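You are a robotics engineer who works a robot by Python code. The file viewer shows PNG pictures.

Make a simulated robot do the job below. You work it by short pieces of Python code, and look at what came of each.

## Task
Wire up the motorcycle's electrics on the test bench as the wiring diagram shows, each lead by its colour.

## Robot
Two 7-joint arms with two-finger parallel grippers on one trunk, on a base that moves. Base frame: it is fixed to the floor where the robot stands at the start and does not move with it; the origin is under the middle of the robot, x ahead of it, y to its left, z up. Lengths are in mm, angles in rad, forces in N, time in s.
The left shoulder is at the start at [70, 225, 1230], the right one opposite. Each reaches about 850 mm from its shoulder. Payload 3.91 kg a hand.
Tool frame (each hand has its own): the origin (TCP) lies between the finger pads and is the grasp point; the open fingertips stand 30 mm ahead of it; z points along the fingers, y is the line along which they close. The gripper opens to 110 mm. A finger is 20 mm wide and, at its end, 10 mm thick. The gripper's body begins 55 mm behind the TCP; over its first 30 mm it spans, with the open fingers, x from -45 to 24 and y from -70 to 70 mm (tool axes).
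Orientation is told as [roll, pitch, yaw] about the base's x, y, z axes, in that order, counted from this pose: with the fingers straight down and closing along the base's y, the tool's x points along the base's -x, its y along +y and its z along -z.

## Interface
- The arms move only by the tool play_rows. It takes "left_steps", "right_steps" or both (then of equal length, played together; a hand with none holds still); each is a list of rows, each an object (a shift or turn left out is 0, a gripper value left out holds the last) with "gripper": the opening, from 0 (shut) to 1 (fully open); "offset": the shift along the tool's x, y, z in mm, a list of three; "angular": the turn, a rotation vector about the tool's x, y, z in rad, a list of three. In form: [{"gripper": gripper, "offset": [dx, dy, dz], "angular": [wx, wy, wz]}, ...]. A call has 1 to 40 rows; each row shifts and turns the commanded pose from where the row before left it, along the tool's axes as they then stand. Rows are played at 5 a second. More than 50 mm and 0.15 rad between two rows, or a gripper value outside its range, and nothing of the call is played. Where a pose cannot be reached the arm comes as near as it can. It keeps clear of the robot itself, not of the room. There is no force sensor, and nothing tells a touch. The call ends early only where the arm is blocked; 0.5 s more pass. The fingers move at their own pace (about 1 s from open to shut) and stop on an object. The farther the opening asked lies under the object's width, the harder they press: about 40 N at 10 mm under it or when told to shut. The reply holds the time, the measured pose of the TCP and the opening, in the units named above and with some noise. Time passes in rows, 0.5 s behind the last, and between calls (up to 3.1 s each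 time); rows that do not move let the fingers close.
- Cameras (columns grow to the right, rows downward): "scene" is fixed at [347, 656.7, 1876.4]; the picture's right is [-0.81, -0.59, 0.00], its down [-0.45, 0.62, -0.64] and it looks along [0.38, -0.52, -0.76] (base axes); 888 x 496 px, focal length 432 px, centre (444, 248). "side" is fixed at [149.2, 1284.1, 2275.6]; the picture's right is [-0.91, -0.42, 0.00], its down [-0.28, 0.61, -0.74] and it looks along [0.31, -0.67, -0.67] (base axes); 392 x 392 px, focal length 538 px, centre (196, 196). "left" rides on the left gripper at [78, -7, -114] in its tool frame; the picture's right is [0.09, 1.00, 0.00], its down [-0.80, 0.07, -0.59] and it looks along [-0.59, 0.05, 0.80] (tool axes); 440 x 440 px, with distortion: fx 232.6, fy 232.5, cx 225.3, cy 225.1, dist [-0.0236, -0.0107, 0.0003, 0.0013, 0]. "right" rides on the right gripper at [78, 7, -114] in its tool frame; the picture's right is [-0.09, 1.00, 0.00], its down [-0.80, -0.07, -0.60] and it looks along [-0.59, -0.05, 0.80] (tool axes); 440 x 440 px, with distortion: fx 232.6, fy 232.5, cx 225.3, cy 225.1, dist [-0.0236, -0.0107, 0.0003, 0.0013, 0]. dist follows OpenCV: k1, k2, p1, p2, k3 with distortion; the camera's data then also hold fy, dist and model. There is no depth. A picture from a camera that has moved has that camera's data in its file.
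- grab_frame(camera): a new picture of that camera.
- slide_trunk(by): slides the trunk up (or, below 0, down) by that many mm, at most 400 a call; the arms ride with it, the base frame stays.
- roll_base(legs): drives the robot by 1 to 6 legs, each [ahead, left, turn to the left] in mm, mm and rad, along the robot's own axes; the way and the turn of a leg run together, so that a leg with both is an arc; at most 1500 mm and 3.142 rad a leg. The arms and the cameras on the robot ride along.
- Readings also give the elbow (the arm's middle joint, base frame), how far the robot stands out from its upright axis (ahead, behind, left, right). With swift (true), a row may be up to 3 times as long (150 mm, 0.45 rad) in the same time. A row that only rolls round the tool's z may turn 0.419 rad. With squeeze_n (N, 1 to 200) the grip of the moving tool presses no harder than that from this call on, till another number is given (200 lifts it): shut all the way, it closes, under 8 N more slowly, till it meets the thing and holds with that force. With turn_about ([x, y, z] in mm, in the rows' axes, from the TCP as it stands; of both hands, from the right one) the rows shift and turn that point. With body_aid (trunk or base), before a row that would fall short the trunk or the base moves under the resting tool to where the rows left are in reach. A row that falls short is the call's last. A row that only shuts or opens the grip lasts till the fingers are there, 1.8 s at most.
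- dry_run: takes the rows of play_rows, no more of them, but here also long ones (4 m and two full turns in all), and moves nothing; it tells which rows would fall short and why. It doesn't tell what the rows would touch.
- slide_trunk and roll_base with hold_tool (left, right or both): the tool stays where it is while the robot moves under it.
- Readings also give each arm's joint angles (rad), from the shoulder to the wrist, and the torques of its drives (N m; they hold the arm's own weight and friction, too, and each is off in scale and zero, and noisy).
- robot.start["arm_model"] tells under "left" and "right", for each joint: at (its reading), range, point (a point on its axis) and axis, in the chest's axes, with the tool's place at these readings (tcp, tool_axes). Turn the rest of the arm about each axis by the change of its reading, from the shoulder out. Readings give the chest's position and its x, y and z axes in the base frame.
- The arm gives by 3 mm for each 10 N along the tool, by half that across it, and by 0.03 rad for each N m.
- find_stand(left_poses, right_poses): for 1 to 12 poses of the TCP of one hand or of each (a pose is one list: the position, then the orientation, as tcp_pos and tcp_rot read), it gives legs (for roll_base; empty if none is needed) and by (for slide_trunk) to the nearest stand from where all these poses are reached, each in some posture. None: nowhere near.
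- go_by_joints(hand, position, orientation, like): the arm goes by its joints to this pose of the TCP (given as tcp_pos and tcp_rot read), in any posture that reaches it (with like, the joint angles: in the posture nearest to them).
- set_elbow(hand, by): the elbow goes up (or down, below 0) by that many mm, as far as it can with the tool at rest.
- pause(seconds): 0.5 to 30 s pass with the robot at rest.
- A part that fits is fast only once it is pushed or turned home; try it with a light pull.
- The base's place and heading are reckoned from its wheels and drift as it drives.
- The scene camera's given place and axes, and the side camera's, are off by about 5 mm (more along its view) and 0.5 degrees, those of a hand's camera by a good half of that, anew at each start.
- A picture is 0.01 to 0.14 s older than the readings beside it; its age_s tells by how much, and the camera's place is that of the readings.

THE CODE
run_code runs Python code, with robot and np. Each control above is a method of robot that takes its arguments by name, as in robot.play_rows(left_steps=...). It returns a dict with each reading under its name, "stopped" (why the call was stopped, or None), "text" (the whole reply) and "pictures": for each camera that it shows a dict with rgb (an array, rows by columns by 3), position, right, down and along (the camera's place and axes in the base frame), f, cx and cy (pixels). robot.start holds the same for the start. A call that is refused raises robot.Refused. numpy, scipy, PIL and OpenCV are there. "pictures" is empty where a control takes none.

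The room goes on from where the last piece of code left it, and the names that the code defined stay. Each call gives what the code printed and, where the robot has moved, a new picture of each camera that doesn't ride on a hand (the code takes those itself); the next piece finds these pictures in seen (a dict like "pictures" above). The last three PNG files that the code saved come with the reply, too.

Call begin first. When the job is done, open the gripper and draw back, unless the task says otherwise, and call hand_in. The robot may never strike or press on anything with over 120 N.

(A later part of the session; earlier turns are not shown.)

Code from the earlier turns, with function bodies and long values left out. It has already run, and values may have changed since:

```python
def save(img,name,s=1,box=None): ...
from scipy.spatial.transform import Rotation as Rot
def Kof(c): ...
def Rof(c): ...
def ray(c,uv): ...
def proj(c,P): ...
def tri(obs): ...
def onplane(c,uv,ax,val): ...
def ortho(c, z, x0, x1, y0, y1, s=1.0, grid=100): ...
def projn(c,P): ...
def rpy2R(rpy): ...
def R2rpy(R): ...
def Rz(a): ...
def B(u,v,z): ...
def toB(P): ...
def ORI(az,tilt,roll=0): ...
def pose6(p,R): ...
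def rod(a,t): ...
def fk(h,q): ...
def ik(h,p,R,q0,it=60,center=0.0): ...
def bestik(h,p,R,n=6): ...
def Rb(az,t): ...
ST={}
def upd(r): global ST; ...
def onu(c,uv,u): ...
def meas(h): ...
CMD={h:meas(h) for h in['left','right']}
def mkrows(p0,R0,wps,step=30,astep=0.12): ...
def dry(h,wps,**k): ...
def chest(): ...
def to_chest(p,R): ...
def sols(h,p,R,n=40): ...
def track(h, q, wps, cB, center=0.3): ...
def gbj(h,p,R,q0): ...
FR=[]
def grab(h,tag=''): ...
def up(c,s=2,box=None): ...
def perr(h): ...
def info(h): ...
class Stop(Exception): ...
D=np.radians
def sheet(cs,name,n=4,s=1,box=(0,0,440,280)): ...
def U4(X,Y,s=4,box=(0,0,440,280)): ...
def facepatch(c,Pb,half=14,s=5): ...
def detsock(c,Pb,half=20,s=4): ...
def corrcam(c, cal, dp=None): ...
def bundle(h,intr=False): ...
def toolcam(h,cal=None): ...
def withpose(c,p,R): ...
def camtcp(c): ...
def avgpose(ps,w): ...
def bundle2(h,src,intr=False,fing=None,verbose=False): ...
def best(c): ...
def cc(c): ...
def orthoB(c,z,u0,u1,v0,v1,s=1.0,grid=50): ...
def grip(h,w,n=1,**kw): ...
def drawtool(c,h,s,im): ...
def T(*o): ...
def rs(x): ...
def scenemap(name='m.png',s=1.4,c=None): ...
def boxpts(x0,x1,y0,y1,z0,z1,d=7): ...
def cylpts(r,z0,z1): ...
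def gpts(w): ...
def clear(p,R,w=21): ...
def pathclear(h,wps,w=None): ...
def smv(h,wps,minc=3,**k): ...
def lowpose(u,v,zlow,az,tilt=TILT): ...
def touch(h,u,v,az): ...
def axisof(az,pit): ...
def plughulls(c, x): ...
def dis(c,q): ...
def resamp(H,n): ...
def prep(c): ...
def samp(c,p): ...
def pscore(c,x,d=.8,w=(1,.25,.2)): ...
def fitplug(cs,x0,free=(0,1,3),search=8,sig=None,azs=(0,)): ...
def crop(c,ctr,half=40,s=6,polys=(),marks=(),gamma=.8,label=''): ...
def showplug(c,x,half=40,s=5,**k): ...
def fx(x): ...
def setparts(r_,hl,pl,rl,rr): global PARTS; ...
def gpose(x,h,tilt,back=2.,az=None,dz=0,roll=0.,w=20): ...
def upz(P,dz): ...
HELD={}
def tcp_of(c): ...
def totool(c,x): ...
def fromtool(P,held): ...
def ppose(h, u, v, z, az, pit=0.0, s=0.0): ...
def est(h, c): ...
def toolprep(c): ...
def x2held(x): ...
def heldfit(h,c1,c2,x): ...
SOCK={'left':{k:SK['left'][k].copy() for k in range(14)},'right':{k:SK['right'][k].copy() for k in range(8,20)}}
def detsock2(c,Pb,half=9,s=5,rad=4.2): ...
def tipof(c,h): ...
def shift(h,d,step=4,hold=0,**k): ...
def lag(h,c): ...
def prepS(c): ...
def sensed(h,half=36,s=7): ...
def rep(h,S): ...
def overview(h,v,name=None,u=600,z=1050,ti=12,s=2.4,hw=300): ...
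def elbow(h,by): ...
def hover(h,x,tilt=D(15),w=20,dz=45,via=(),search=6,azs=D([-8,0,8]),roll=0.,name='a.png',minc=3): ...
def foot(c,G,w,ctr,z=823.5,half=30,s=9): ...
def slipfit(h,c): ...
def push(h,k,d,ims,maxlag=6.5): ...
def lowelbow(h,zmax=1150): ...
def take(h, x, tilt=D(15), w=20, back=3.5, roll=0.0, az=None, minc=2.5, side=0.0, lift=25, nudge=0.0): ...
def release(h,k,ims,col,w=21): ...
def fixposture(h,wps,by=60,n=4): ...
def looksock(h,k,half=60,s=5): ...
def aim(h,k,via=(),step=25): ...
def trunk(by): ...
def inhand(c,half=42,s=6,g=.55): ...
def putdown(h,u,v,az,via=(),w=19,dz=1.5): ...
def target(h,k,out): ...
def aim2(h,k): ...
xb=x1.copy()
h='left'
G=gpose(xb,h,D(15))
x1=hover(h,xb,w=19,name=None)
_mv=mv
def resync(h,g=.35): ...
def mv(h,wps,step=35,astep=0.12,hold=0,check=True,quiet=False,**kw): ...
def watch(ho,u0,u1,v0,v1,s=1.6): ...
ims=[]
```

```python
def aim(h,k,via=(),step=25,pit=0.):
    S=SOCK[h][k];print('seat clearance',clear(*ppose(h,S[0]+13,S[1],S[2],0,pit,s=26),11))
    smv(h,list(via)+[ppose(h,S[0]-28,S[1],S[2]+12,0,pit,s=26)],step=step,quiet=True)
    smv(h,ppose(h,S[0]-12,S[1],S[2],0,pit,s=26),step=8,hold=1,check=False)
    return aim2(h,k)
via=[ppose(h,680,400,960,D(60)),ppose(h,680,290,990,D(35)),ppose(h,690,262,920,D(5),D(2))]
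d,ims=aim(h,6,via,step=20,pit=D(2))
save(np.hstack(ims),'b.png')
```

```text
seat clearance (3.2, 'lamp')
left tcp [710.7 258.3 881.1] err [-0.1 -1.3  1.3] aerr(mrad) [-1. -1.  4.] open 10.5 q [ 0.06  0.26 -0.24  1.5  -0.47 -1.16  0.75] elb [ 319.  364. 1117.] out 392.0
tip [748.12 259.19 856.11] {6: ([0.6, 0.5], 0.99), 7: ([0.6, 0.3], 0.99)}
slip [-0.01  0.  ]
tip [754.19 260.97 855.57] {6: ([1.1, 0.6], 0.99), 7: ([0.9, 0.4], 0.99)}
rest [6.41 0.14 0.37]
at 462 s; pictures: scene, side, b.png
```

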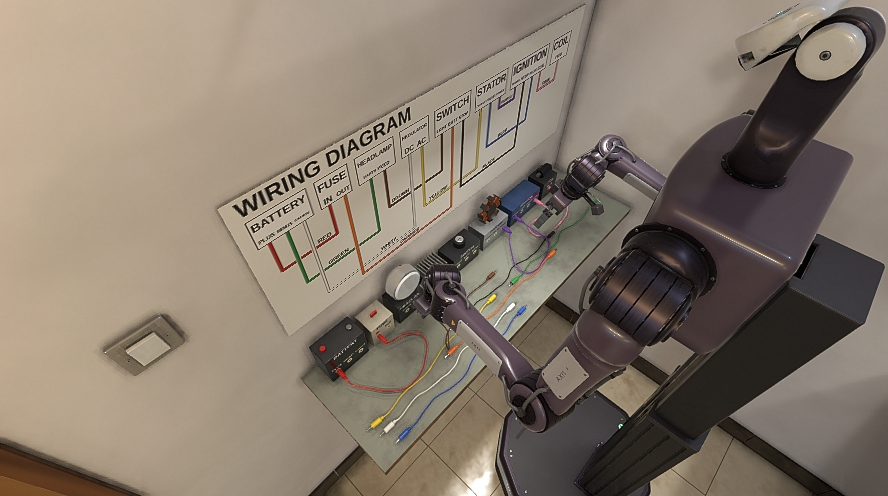

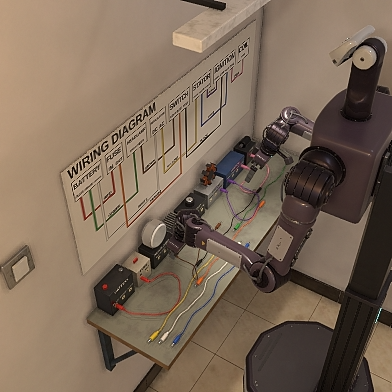

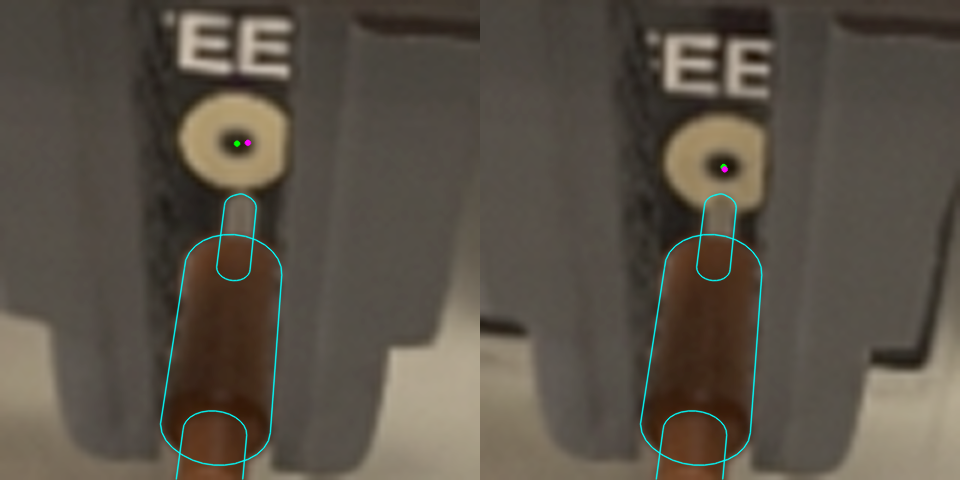

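```python
ims=push(h,6,d,ims)
release(h,6,ims,'brown')
def mapit(h,v,hw=290,u=628,z=995,ti=19,name='c.png'):
    smv(h,(B(u,v,z),ORI(0,D(ti))));grip(h,110)
    c=prep(grab(h));save(orthoB(c,827,545,780,v-hw,v+hw,2.4),name)
mapit(h,190)
```

```text
depth/lag 1.7/0.2,0.7,1.6 2.7/-1.7,0.8,2.2 5.7/-1.6,1.5,2.7 8.1/-2.2,-0.4,0.8 9.4/-3.9,0.2,1.0 12.4/-3.8,-0.3,0.7 12.9/-5.0,0.5,0.9 13.2/-6.7,0.2,0.6 | tip [13.57  0.52 -0.27] slip [-0.41  0.12]
seated offset [0.76 0.39] 0.51
left tcp [627.8 190.1 994.2] err [-0.2  0.1 -0.8] aerr(mrad) [-3.  2. -1.] open 21.3 q [-0.15  0.2  -0.29  2.04 -0.53 -1.51  0.89] elb [ 253.  347. 1111.] out 392.0
at 476 s; pictures: scene, side, b.png, c.png
```

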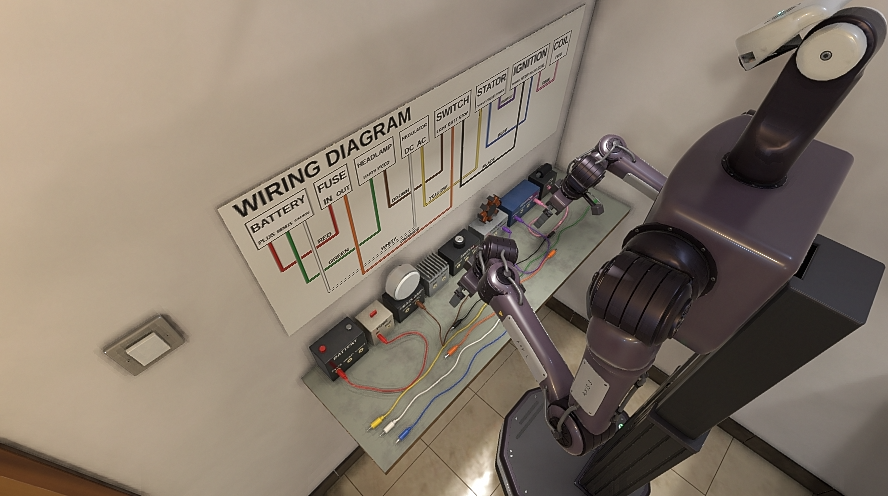

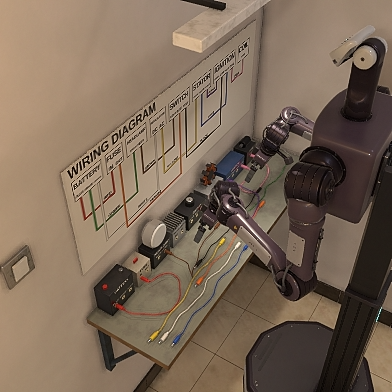

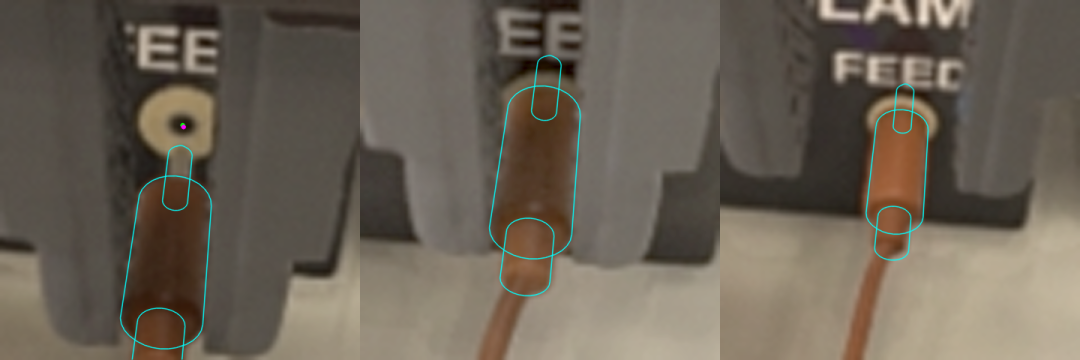

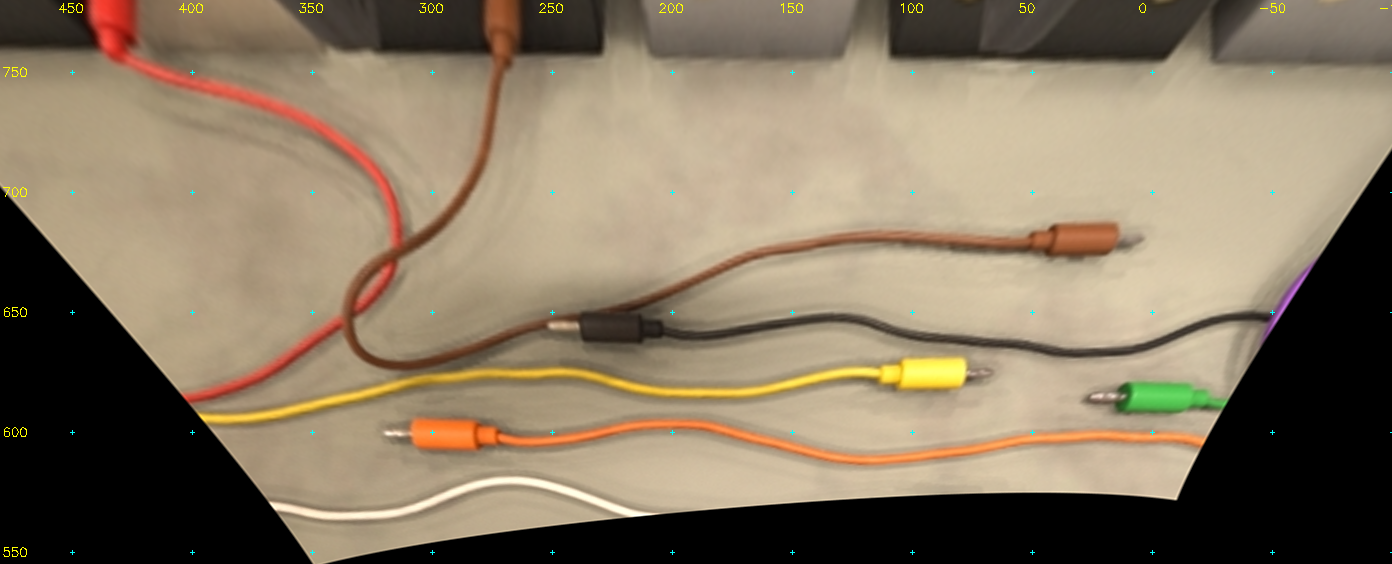

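```python
def getplug(h,x,pre,w=19,tilt=D(15),by=60,tol=5,**k):
    x=np.array([x[0],x[1],0,D(x[2]),0])
    grip(h,w)
    if pre is not None: smv(h,(B(*pre[:3]),ORI(D(pre[3]),D(15))),quiet=True)
    G=gpose(x,h,tilt)
    if not fixposture(h,[upz(G,90),upz(G,45),upz(G,-3)],by=by): raise Stop('reach')
    x1=hover(h,x,tilt,w=w,**k)
    if np.linalg.norm(x1[:2]-x[:2])>tol: raise Stop('plug not where expected')
    return x1
x1=getplug(h,(680,29,-90),(675,90,945,-15))
take(h,x1,w=19)
d,ims=aim(h,9,[ppose(h,690,45,875,D(-60)),ppose(h,700,80,878,D(-10))],step=15)
ims=push(h,9,d,ims)
release(h,9,ims,'brown')
mapit(h,170)
```

```text
clear at grasp (20.0, 'sw')
left tcp [681.   37.7 894.6] err [ 1.   0.3 -0.5] aerr(mrad) [ 3.  1. -3.] open 18.5 q [ 0.42 -0.03 -0.47  1.09 -1.1  -1.13 -0.03] elb [ 418.  275. 1140.] out 395.0
[681.1 28.8 825.6 az -88.9 pit 0.0] 0.49
down [681.7 28.9 825.6 az -89.2 pit 0.0] ez 0.2 low 819.6 press 1.3
opening 10.2
held [-0.15 -0.01 26.73] [-96.61   0.04  25.8 ] moved [-0.39  2.28] 0.45 z 825.5
seat clearance (1.0, 'sw')
left tcp [713.5  84.  881.8] err [-1.1 -1.5  1. ] aerr(mrad) [-4. -3.  2.] open 10.2 q [ 0.26  0.05 -0.65  1.29 -0.12 -1.26  0.78] elb [ 373.  293. 1119.] out 392.0
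tip [747.55  84.58 855.39] {8: ([0.4, 0.4], 0.99), 9: ([0.3, 0.3], 0.99), 10: ([0.4, 0.3], 0.99), 11: ([0.3, 0.1], 0.99)}
slip [0.13 0.11]
tip [754.06  86.7  855.24] {8: ([0.8, 0.1], 0.99), 9: ([0.6, -0.0], 0.99), 10: ([0.7, -0.1], 0.99), 11: ([0.6, -0.3], 0.99)}
rest [ 5.61 -0.46 -0.27]
depth/lag -0.7/-2.0,-0.5,0.1 -1.1/-5.1,-0.6,1.0 | tip [-1.13  0.43  0.79] slip [0.07 0.08]
Traceback (most recent call last):
  File "code78", line 13, in <module>
    ims=push(h,9,d,ims)
  File "code44", line 50, in push
    if not ok: save(np.hstack(ims),'b.png');raise Stop('not home')
                                            ^^^^^^^^^^^^^^^^^^^^^^
Stop: not home
at 494 s; pictures: scene, side, a.png, t.png, b.png
```

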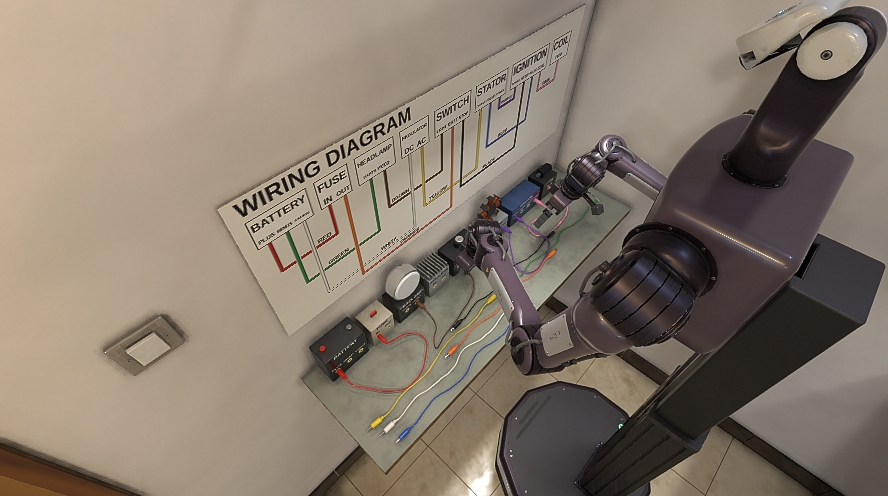

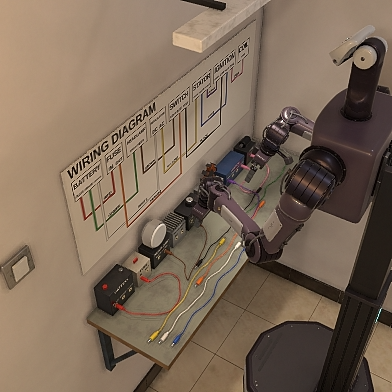

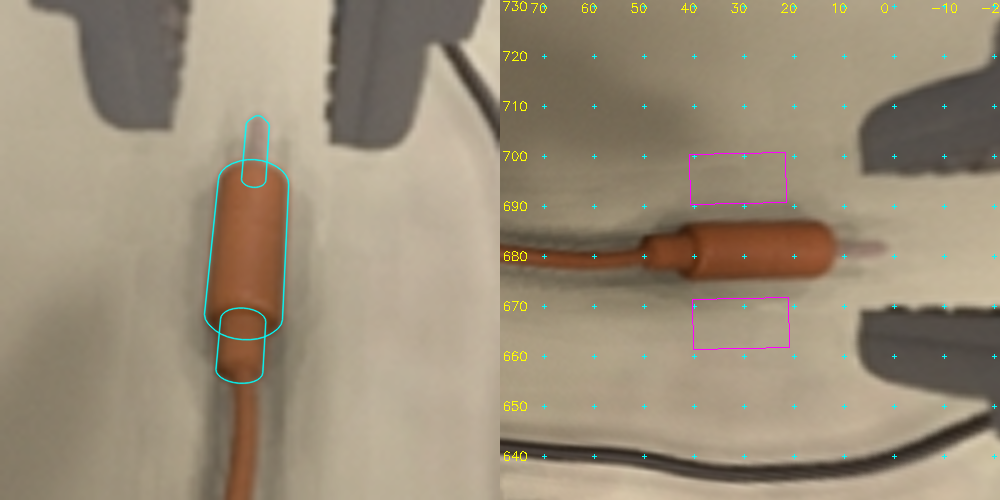

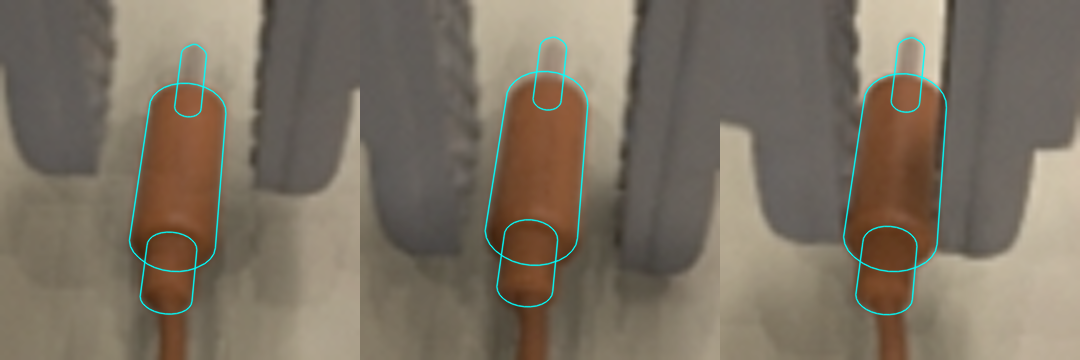

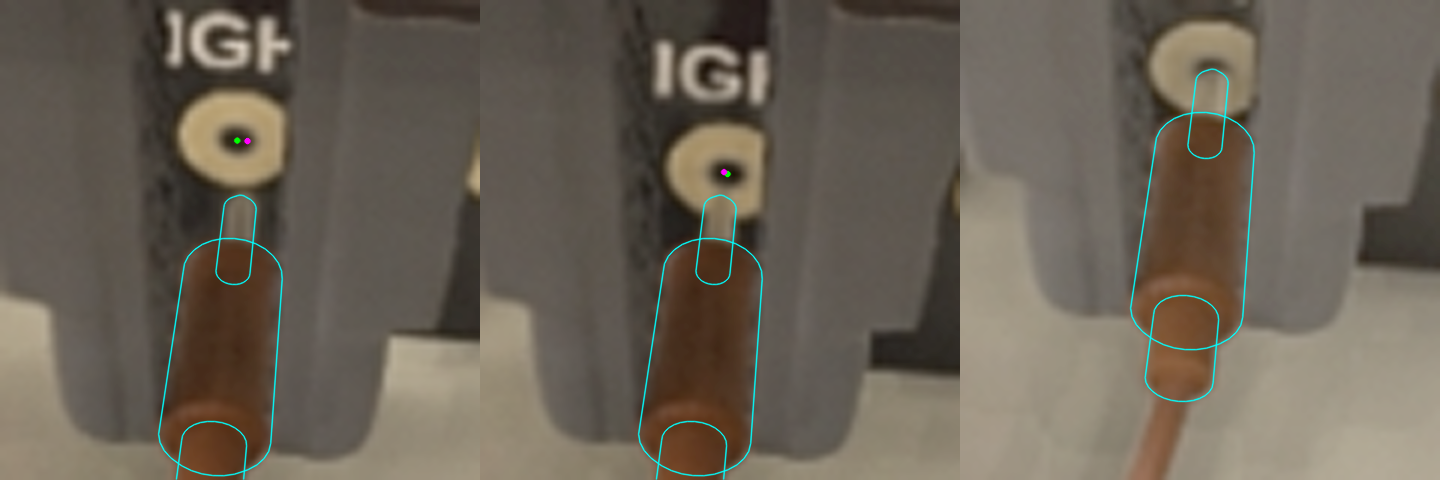

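```python
def heldray(h,da):
    c_,a=HELD[h];r_=c_-toolcam(h)['position'];HELD[h]=(c_+r_*da/(r_@a),a);print('held',HELD[h][0])
_take=take
def take(h,x,*a,**k):
    import io,contextlib,re
    f=io.StringIO()
    try:
        with contextlib.redirect_stdout(f): _take(h,x,*a,**k)
    finally: print(f.getvalue(),end='')
    m=re.search(r'moved \[\s*(\S+)\s+(\S+?)\s*\]',f.getvalue());mvd=np.array([float(m[1]),float(m[2])])
    ax=toB(CMD[h][1]@HELD[h][1])[:2];da=float(mvd@ax)
    a_=HELD[h][1].copy();a_[1]=0;HELD[h]=(HELD[h][0],a_/np.linalg.norm(a_))
    heldray(h,-.6*np.clip(da,-3,3))
shift(h,[-7,0,0]);heldray(h,1.7)
S=SOCK[h][9];smv(h,ppose(h,S[0]-12,S[1],S[2],0,s=26),step=8,hold=1,check=False)
d,ims=aim2(h,9)
ims=push(h,9,d,ims)
release(h,9,ims,'brown')
mapit(h,170)
```

```text
held [-1.33  0.26 28.89]
left tcp [713.5  83.9 883.6] err [ 0.6 -1.5  1. ] aerr(mrad) [-1. -1.  0.] open 10.2 q [ 0.26  0.05 -0.65  1.3  -0.12 -1.26  0.77] elb [ 373.  294. 1120.] out 392.0
tip [747.91  84.6  855.5 ] {8: ([0.9, 0.5], 0.99), 9: ([0.8, 0.4], 0.99), 10: ([0.9, 0.3], 0.99), 11: ([0.8, 0.2], 0.99)}
slip [0.05 0.11]
tip [753.55  86.6  855.13] {8: ([0.7, 1.0], 0.99), 9: ([0.7, 0.9], 0.99), 10: ([1.0, 0.8], 0.99), 11: ([1.0, 0.7], 0.99)}
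rest [ 6.11 -0.26  0.75]
depth/lag 1.2/1.3,-0.5,0.5 1.8/-1.0,0.2,0.1 5.5/-0.1,-0.3,-0.7 8.2/-0.3,0.2,0.1 8.3/-3.3,-0.4,-0.2 13.3/-1.3,0.1,0.3 13.4/-3.1,0.0,0.3 13.5/-4.8,-0.2,0.1 13.9/-6.3,-0.1,0.3 14.1/-8.1,-0.7,0.4 | tip [14.04 -0.    0.1 ] slip [0.03 0.16]
seated offset [-0.7  0.2] 0.51
left tcp [630.  169.5 994.9] err [ 2.  -0.5 -0.1] aerr(mrad) [-1. -0. -4.] open 21.1 q [-0.12  0.25 -0.45  2.02 -0.18 -1.51  0.69] elb [ 264.  358. 1115.] out 392.0
at 509 s; pictures: scene, side, b.png, c.png
```

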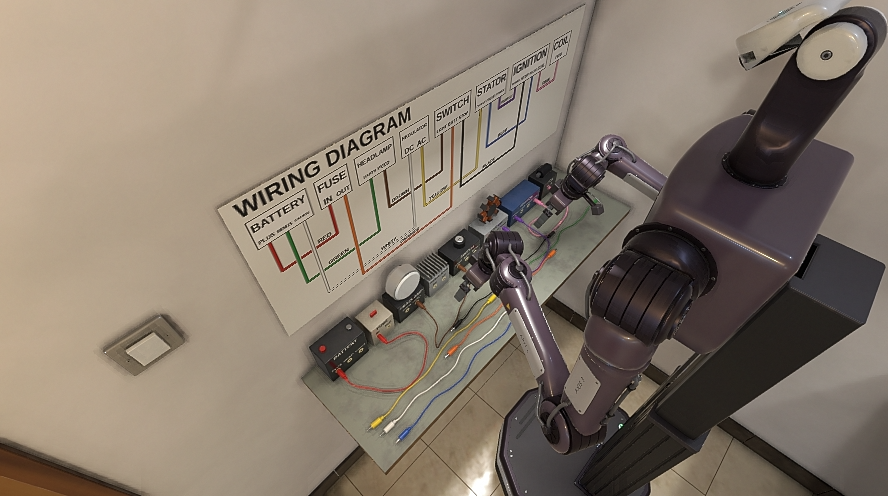

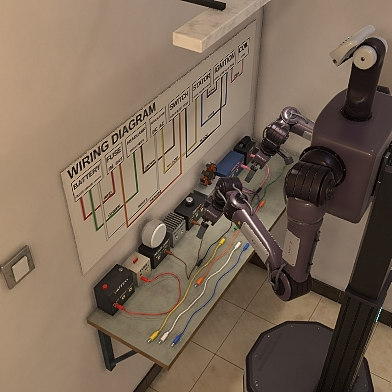

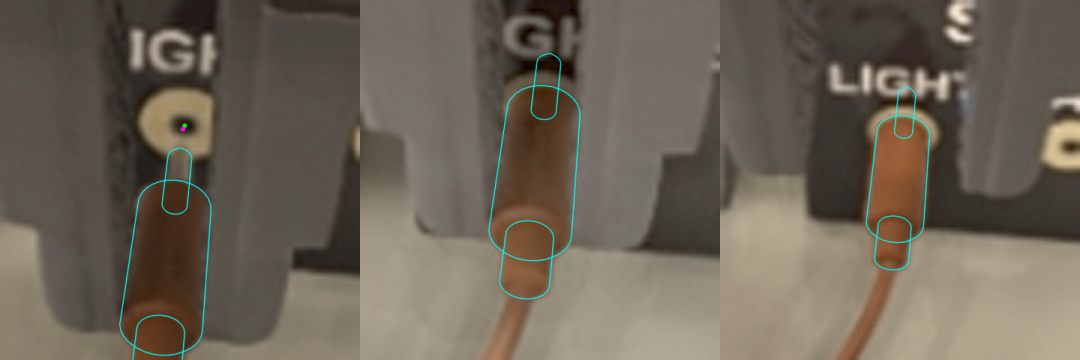

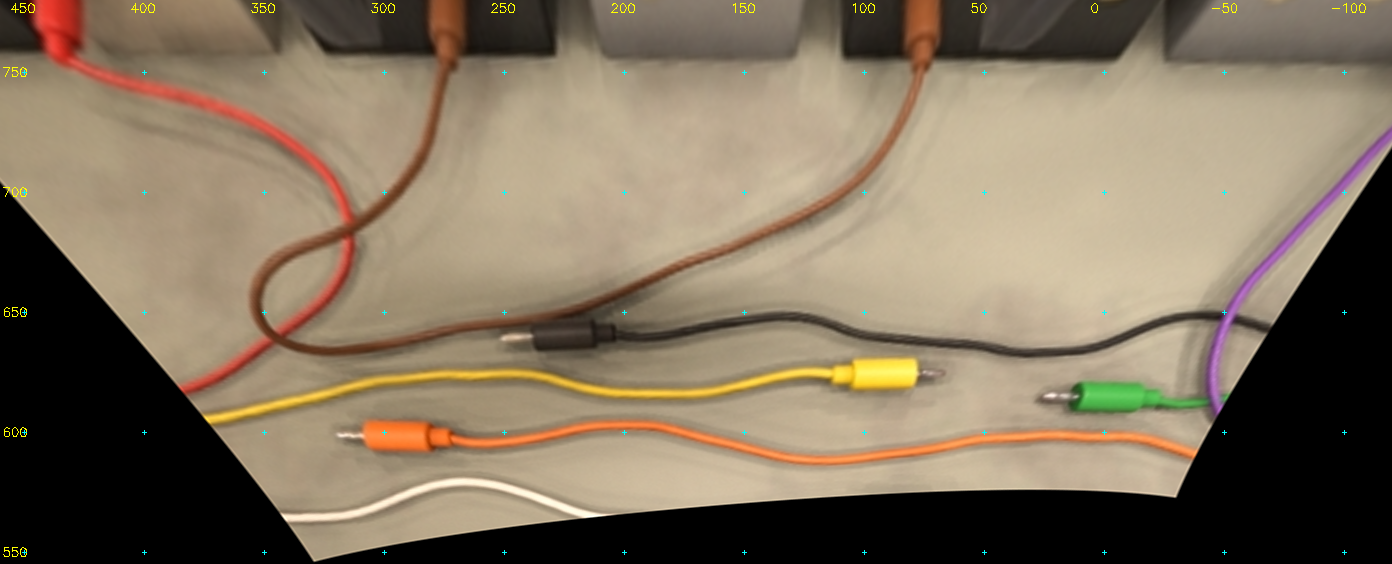

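```python
grip(h,19)
smv(h,(B(640,400,950),ORI(D(10),D(15))),quiet=True);lowelbow(h,1135)
x1=getplug(h,(606,555,89),(620,520,940,40),by=-40,tol=8)
```

```text
clear at grasp (97.0, 'bat')
left tcp [603.6 548.1 894.8] err [-2.3  1.6 -0.3] aerr(mrad) [-1.  3.  2.] open 18.9 q [-0.08  0.18  0.34  1.53  0.32 -1.43  0.92] elb [ 276.  354. 1112.] out 391.0
[606.5 552.9 825.6 az 85.3 pit 0.0] 0.63
at 517 s; pictures: scene, side, a.png
```

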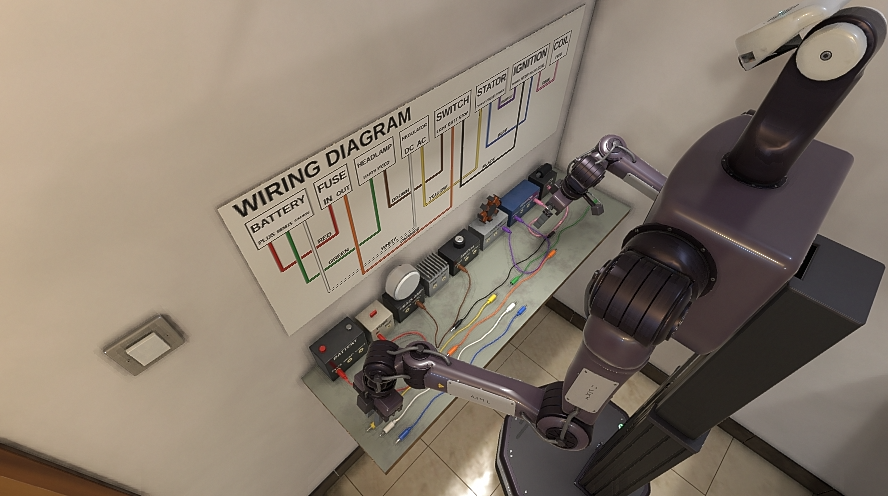

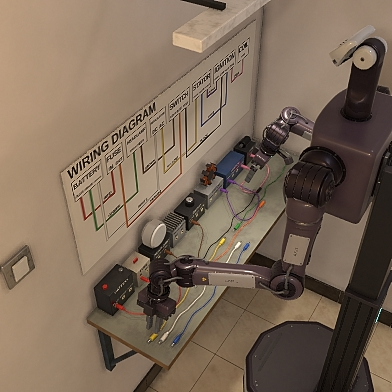

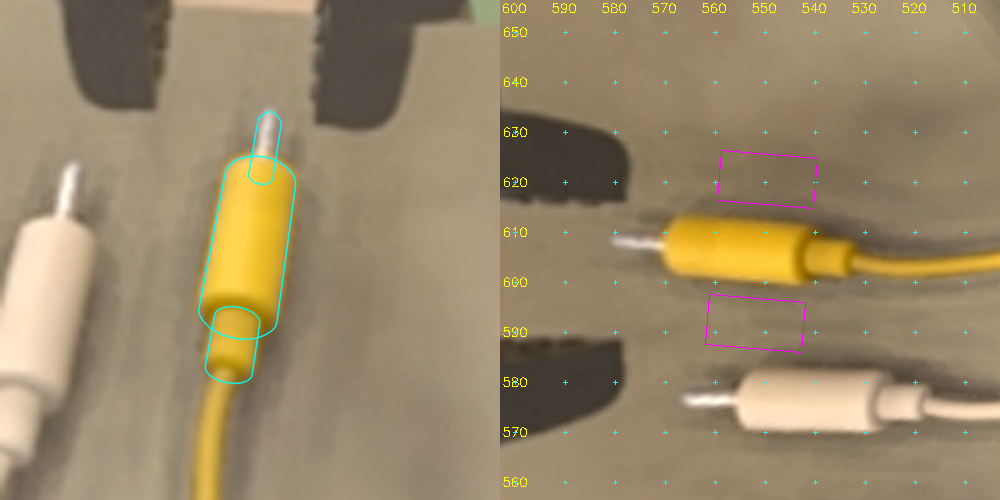

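```python
take(h,x1,w=18)
via=[ppose(h,615,520,920,D(75)),ppose(h,650,400,980,D(40)),ppose(h,680,250,985,D(10)),ppose(h,690,155,930,D(0))]
d,ims=aim(h,8,via,step=22)
ims=push(h,8,d,ims)
release(h,8,ims,'yellow')
mapit(h,190)
```

```text
down [606.3 552.7 825.6 az 85.0 pit 0.0] ez -1.2 low 820.4 press 0.9
opening 10.1
held [-2.16  0.37 27.27] [-96.56   0.01  26.  ] moved [-0.12 -1.03] 0.58 z 825.9
held [-2.59  0.4  28.05]
seat clearance (3.3, 'reg')
left tcp [712.2 148.5 881.4] err [ 0.  -1.2 -0.1] aerr(mrad) [ 2. -1.  2.] open 10.1 q [ 0.16  0.11 -0.49  1.41 -0.14 -1.26  0.65] elb [ 347.  316. 1114.] out 395.0
tip [748.27 149.58 855.22] {8: ([0.8, 0.5], 0.99)}
slip [-0.17  0.08]
tip [753.11 151.25 855.2 ] {8: ([0.2, 1.0], 0.97)}
rest [ 6.9  -0.98  0.94]
depth/lag 2.0/1.0,1.3,-0.5 3.0/-0.8,1.3,-0.9 5.1/-1.6,0.4,-0.8 7.7/-2.1,1.3,-0.0 8.8/-3.8,-0.2,0.4 13.0/-2.7,0.3,-0.7 15.1/-2.6,-0.1,0.0 14.9/-4.7,-0.4,-0.2 14.6/-6.9,0.1,0.1 | tip [14.8   0.21 -0.11] slip [-0.16  0.1 ]
seated offset [0.22 1.14] 0.64
left tcp [628.8 189.4 994.8] err [ 0.8 -0.6 -0.2] aerr(mrad) [ 1. -0. -4.] open 21.1 q [-0.17  0.24 -0.37  2.05 -0.19 -1.5   0.63] elb [ 249.  356. 1113.] out 395.0
at 543 s; pictures: scene, side, t.png, b.png, c.png
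```

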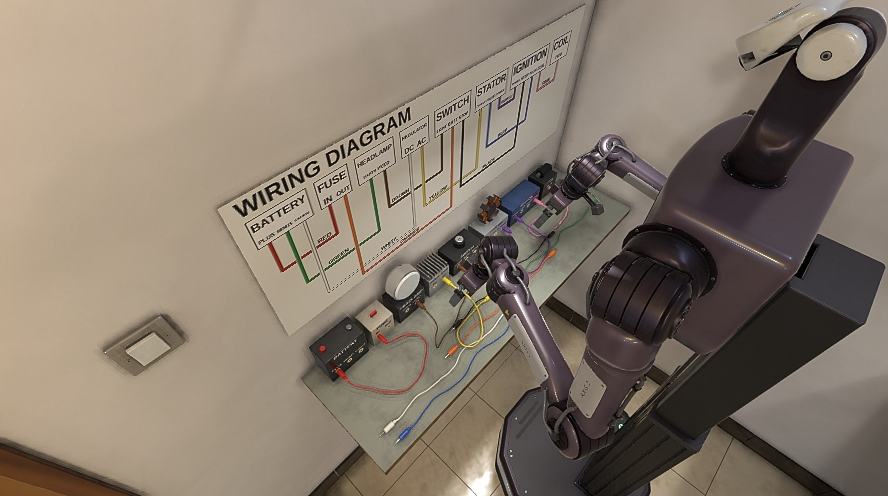

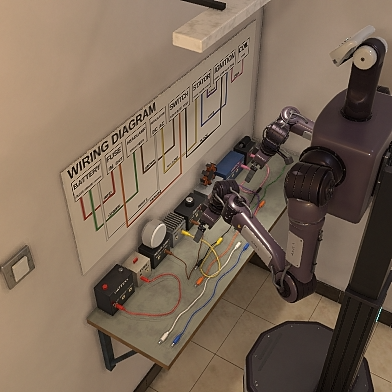

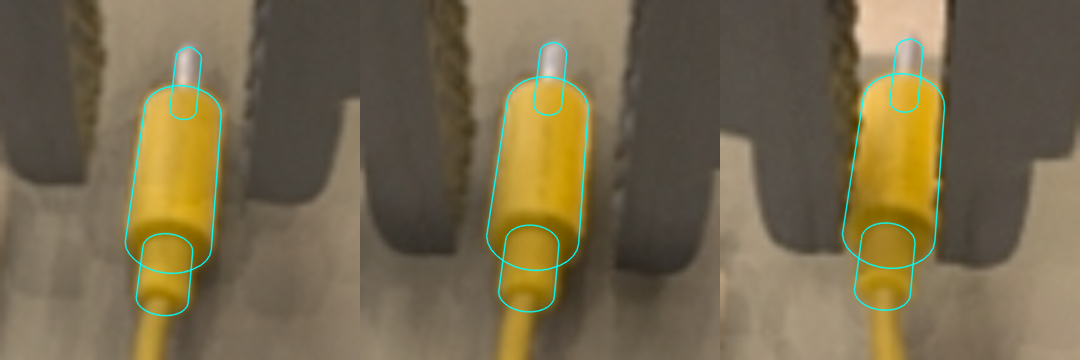

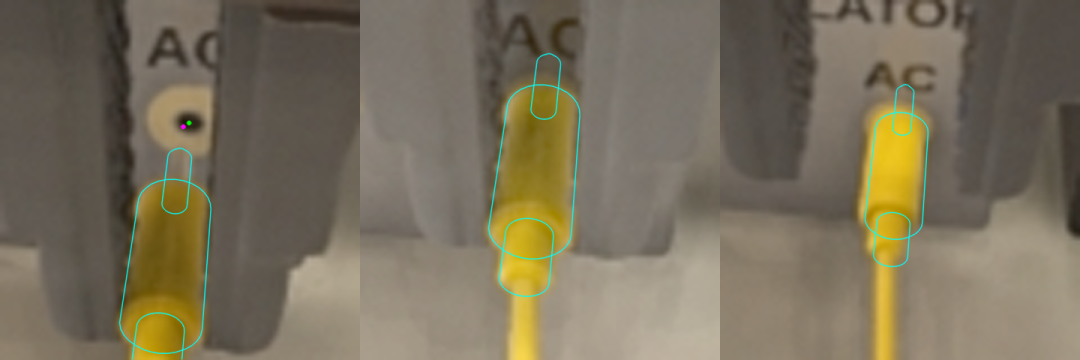

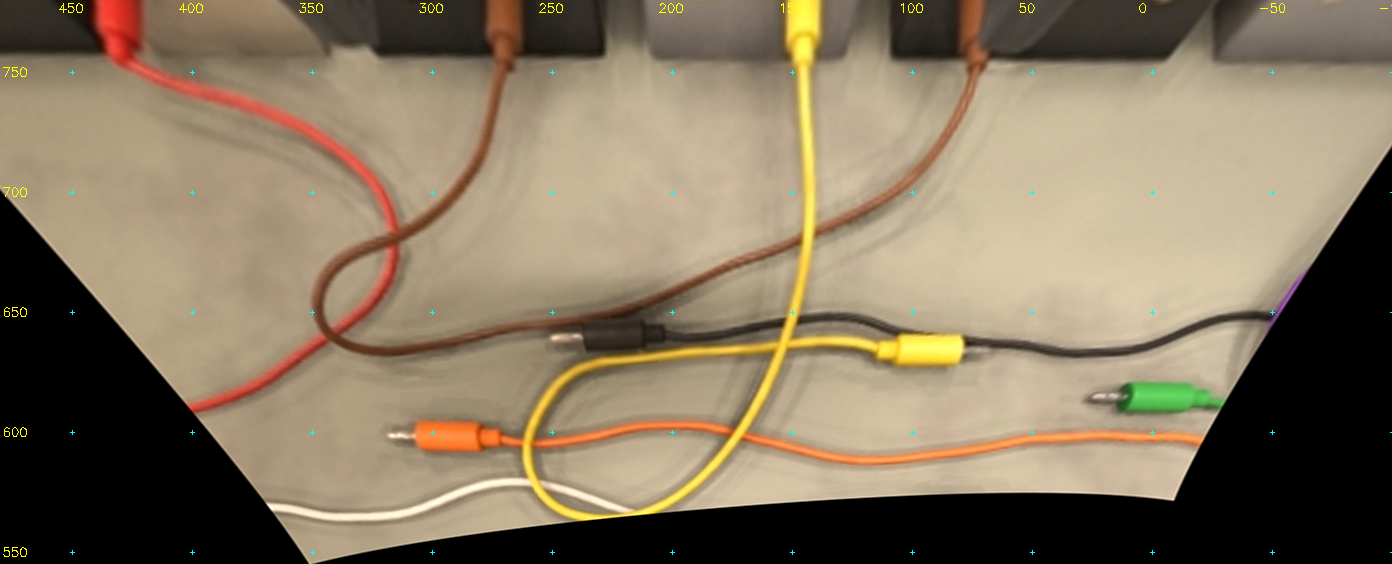

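```python
x1=getplug(h,(634,94,-89),(650,130,945,-20),w=17,tol=6)
S=SOCK[h][12];print(S)
print(dry(h,[ppose(h,660,30,900,D(-60)),ppose(h,690,-50,890,D(0)),ppose(h,S[0]+20,S[1],S[2],0,s=26)]))
```

```text
clear at grasp (66.6, 'reg')
left tcp [632.6 103.8 896. ] err [-1.3  1.3  0.9] aerr(mrad) [ 2. -2.  1.] open 17.1 q [ 0.7   0.46 -1.2   1.43 -1.12 -0.54  0.63] elb [ 465.  409. 1196.] out 394.0
[635.5 92.4 825.6 az -89.0 pit 0.0] 0.72
[758.92 -52.04 854.77]
left hand would fall short: row 14 (row 14: the arm would meet the robot's body; short by 10.0 mm and 0.0 rad; the last pose is in reach with the trunk moved by -50.0 mm; with body_aid the robot looks for a place from which the rows are in reach)
at 551 s; pictures: scene, side, a.png
```

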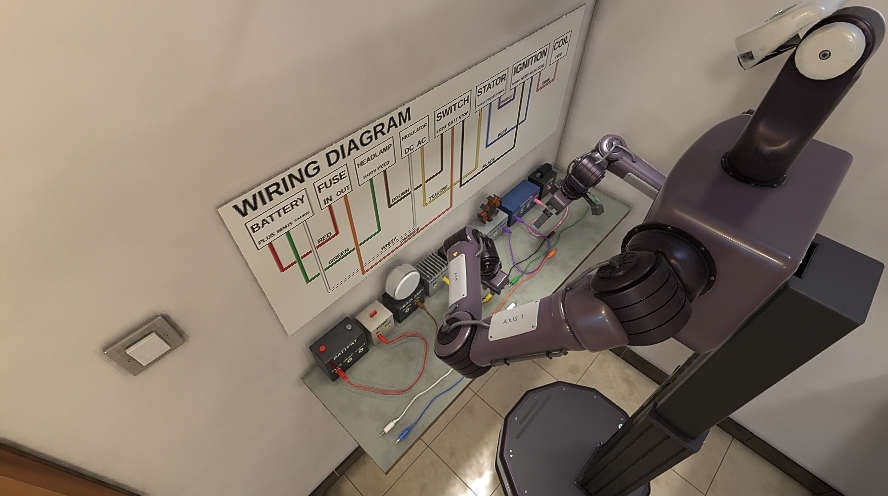

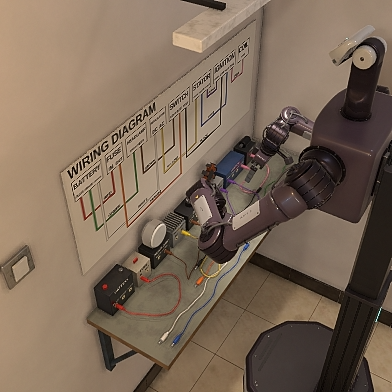

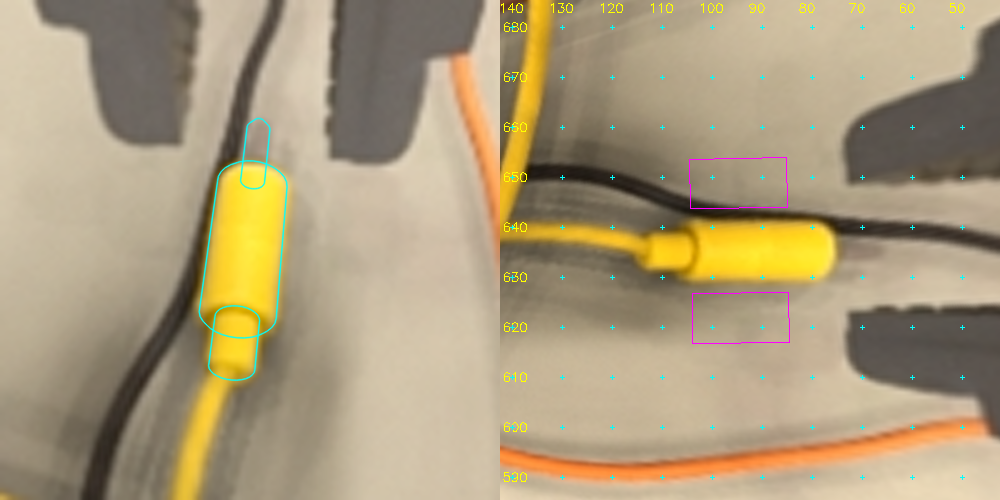

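```python
take(h,x1,w=17,nudge=-12.5)
grip('right',20)
smv('right',(B(630,-320,985),ORI(D(-15),D(25))))
smv(h,[ppose(h,640,60,910,D(-80)),ppose(h,665,0,930,D(-45))],step=12)
im=watch('right',560,770,-200,100)
c=prep(grab(h));save(up(FR[-1],2,(0,0,440,280)),'a.png')
```

```text
down [622.4 92.6 825.6 az -89.2 pit 0.0] ez -1.3 low 820.1 press 0.6
opening 10.4
held [-0.87  0.4  26.87] [-96.7   -0.    25.49] moved [0.02 2.49] 0.61 z 825.8
held [-1.92  0.46 28.76]
right tcp [ 631.7 -322.4  985.2] err [ 1.7 -2.4  0.2] aerr(mrad) [1. 4. 2.] open 20.1 q [-0.28  0.56  0.31  1.92 -1.1  -0.98  1.36] elb [ 226. -322. 1162.] out 484.0
left tcp [657.3   5.5 955.8] err [-0.8 -0.7 -1.5] aerr(mrad) [ 3. -2.  1.] open 10.5 q [ 0.7   0.17 -1.08  1.39 -1.24 -0.92  1.51] elb [ 481.  324. 1184.] out 484.0
at 563 s; pictures: scene, side, t.png, a.png
```

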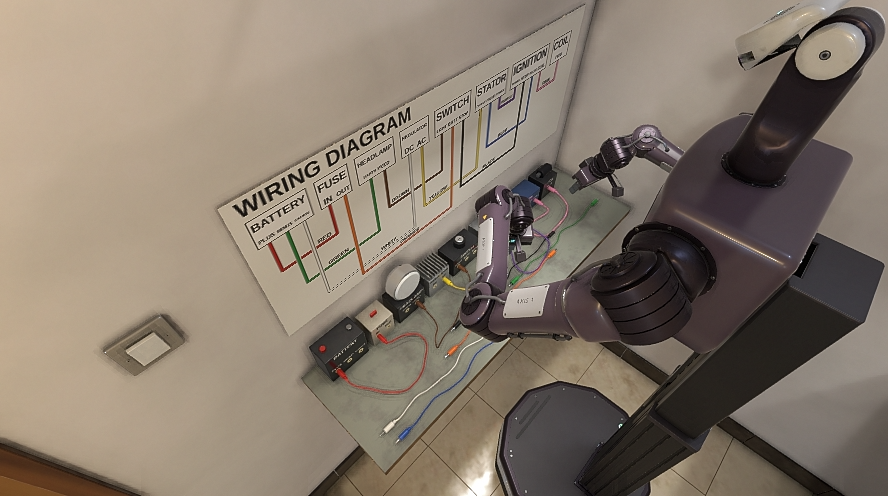

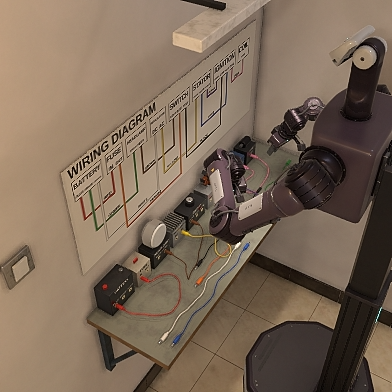

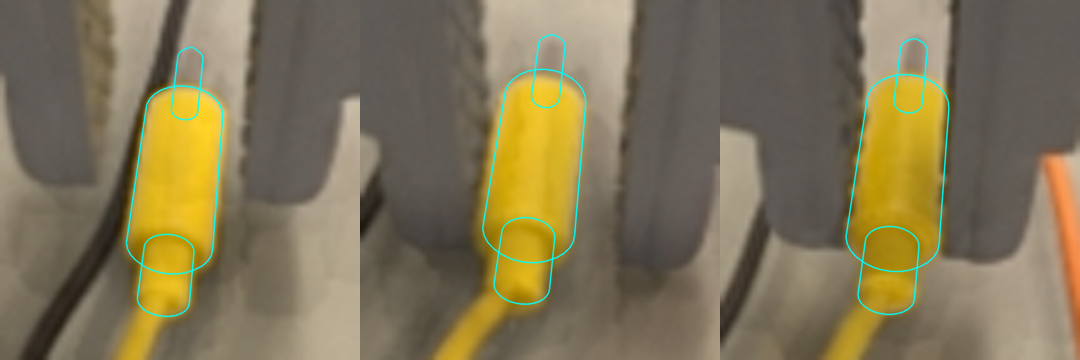

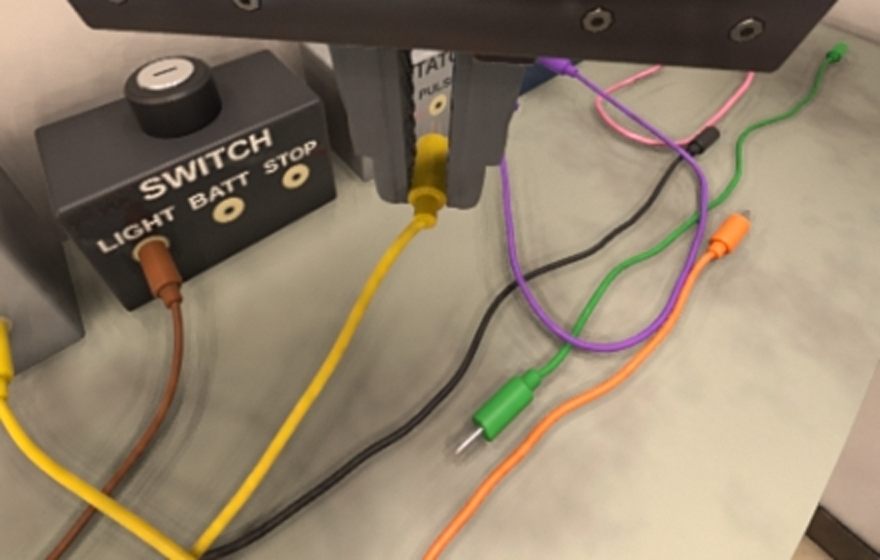

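```python
r=upd(robot.slide_trunk(by=-70,hold_tool='left'));print(r['stopped'],ST['chest position'])
CMD['right']=meas('right');print(info('left'));print(info('right'))
print(dry(h,[ppose(h,690,-50,890,D(0)),ppose(h,S[0]+22,S[1],S[2],0,s=26)]))
d,ims=aim(h,12,[ppose(h,685,-45,905,D(-10))],step=12)
save(np.hstack(ims),'b.png')
```

```text
None [219.5, 38.8, 1338.5]
left tcp [657.4   5.8 956.1] err [-0.5 -0.1 -0.7] aerr(mrad) [ 2. -1. -1.] open 10.4 q [ 0.91  0.18 -1.17  1.5  -1.46 -0.76  1.85] elb [ 520.  328. 1162.] out 483.0
right tcp [ 630.1 -322.9  916.6] err [0. 0. 0.] aerr(mrad) [0. 0. 0.] open 20.1 q [-0.29  0.57  0.3   1.91 -1.07 -0.98  1.35] elb [ 222. -322. 1099.] out 483.0
every row is in reach
seat clearance (2.9, 'stat')
left tcp [711.4 -53.  881.8] err [-0.4 -0.5 -0.3] aerr(mrad) [ 3.  2. -3.] open 10.5 q [ 1.04 -0.17 -1.45  0.87 -1.17 -0.74  2.41] elb [ 532.  219. 1191.] out 484.0
tip [746.75 -51.89 854.17] {11: ([0.9, 1.0], 0.99), 12: ([0.3, 1.0], 0.99), 13: ([0.8, 1.0], 0.99)}
slip [-0.21  0.05]
tip [753.47 -51.98 854.87] {11: ([1.2, 0.3], 0.99), 12: ([0.5, 0.3], 0.99), 13: ([1.0, 0.4], 0.99)}
rest [5.45 0.48 0.22]
at 570 s; pictures: scene, side, b.png
```

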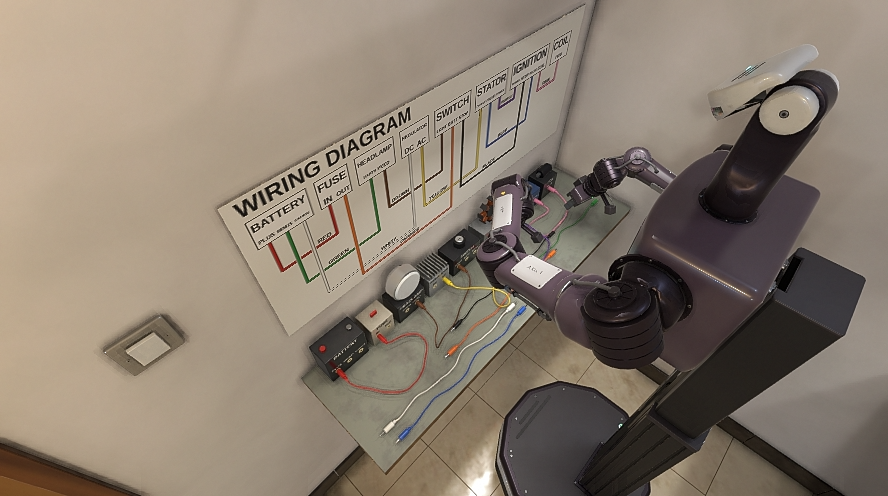

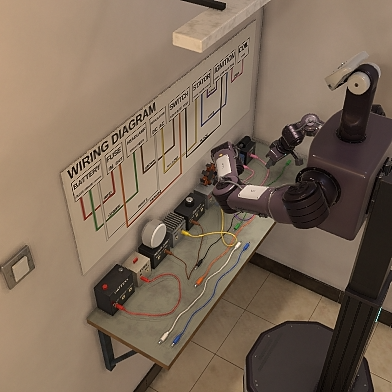

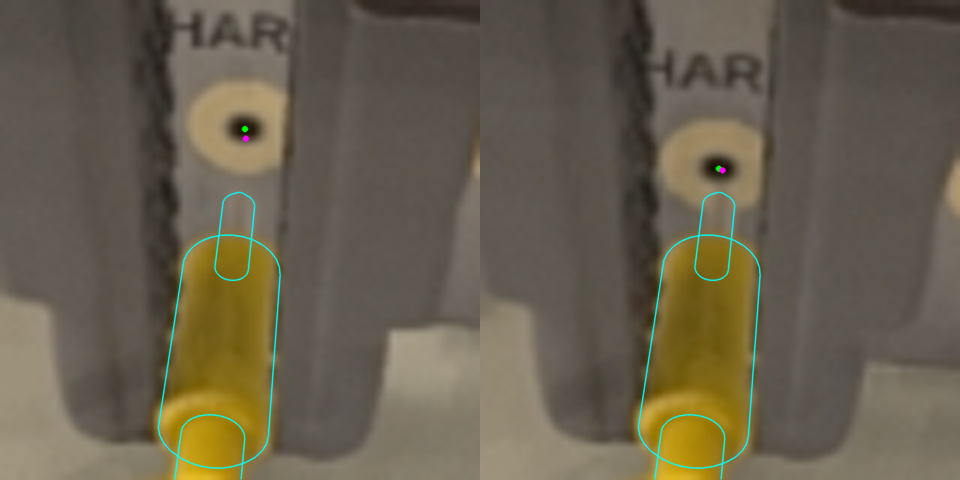

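```python
ims=push(h,12,d,ims)
release(h,12,ims,'yellow')
smv(h,(B(660,100,950),ORI(0,D(18))))
r=upd(robot.slide_trunk(by=65,hold_tool='left'));print(r['stopped'],ST['chest position']);CMD['right']=meas('right');resync(h,.6)
lowelbow(h,1135)
mapit(h,130,hw=300)
```

```text
depth/lag 0.6/-1.0,0.9,-0.1 2.7/-1.8,1.6,-0.5 4.4/-2.9,1.5,-0.7 7.7/-2.7,-0.3,-0.6 9.3/-4.1,-0.3,-0.9 9.5/-6.6,0.6,0.4 11.9/-6.3,-0.4,-0.9 15.1/-5.1,0.3,-0.3 14.5/-7.5,0.2,-0.4 | tip [14.92  0.59 -0.47] slip [-0.37  0.09]
seated offset [0.43 0.21] 0.66
left tcp [659.2 100.1 949.5] err [-0.8  0.1 -0.5] aerr(mrad) [0. 0. 0.] open 21.4 q [ 1.22  0.39 -1.6   1.74 -1.36 -0.66  2.86] elb [ 546.  388. 1237.] out 484.0
None [219.5, 38.9, 1397.0]
elbow left tcp [658.4 100.1 948.3] err [-0.9 -0.1 -1.3] aerr(mrad) [ 1.  2. -2.] open 21.4 q [ 0.3   0.23 -0.68  1.63 -1.1  -1.38  1.79] elb [ 382.  349. 1123.] out 484.0
left tcp [627.4 129.5 995.1] err [-0.6 -0.5  0.1] aerr(mrad) [-2.  1. -4.] open 21.4 q [ 0.02  0.09 -0.36  1.9  -1.19 -1.6   1.56] elb [ 305.  311. 1102.] out 484.0
at 588 s; pictures: scene, side, b.png, c.png
```

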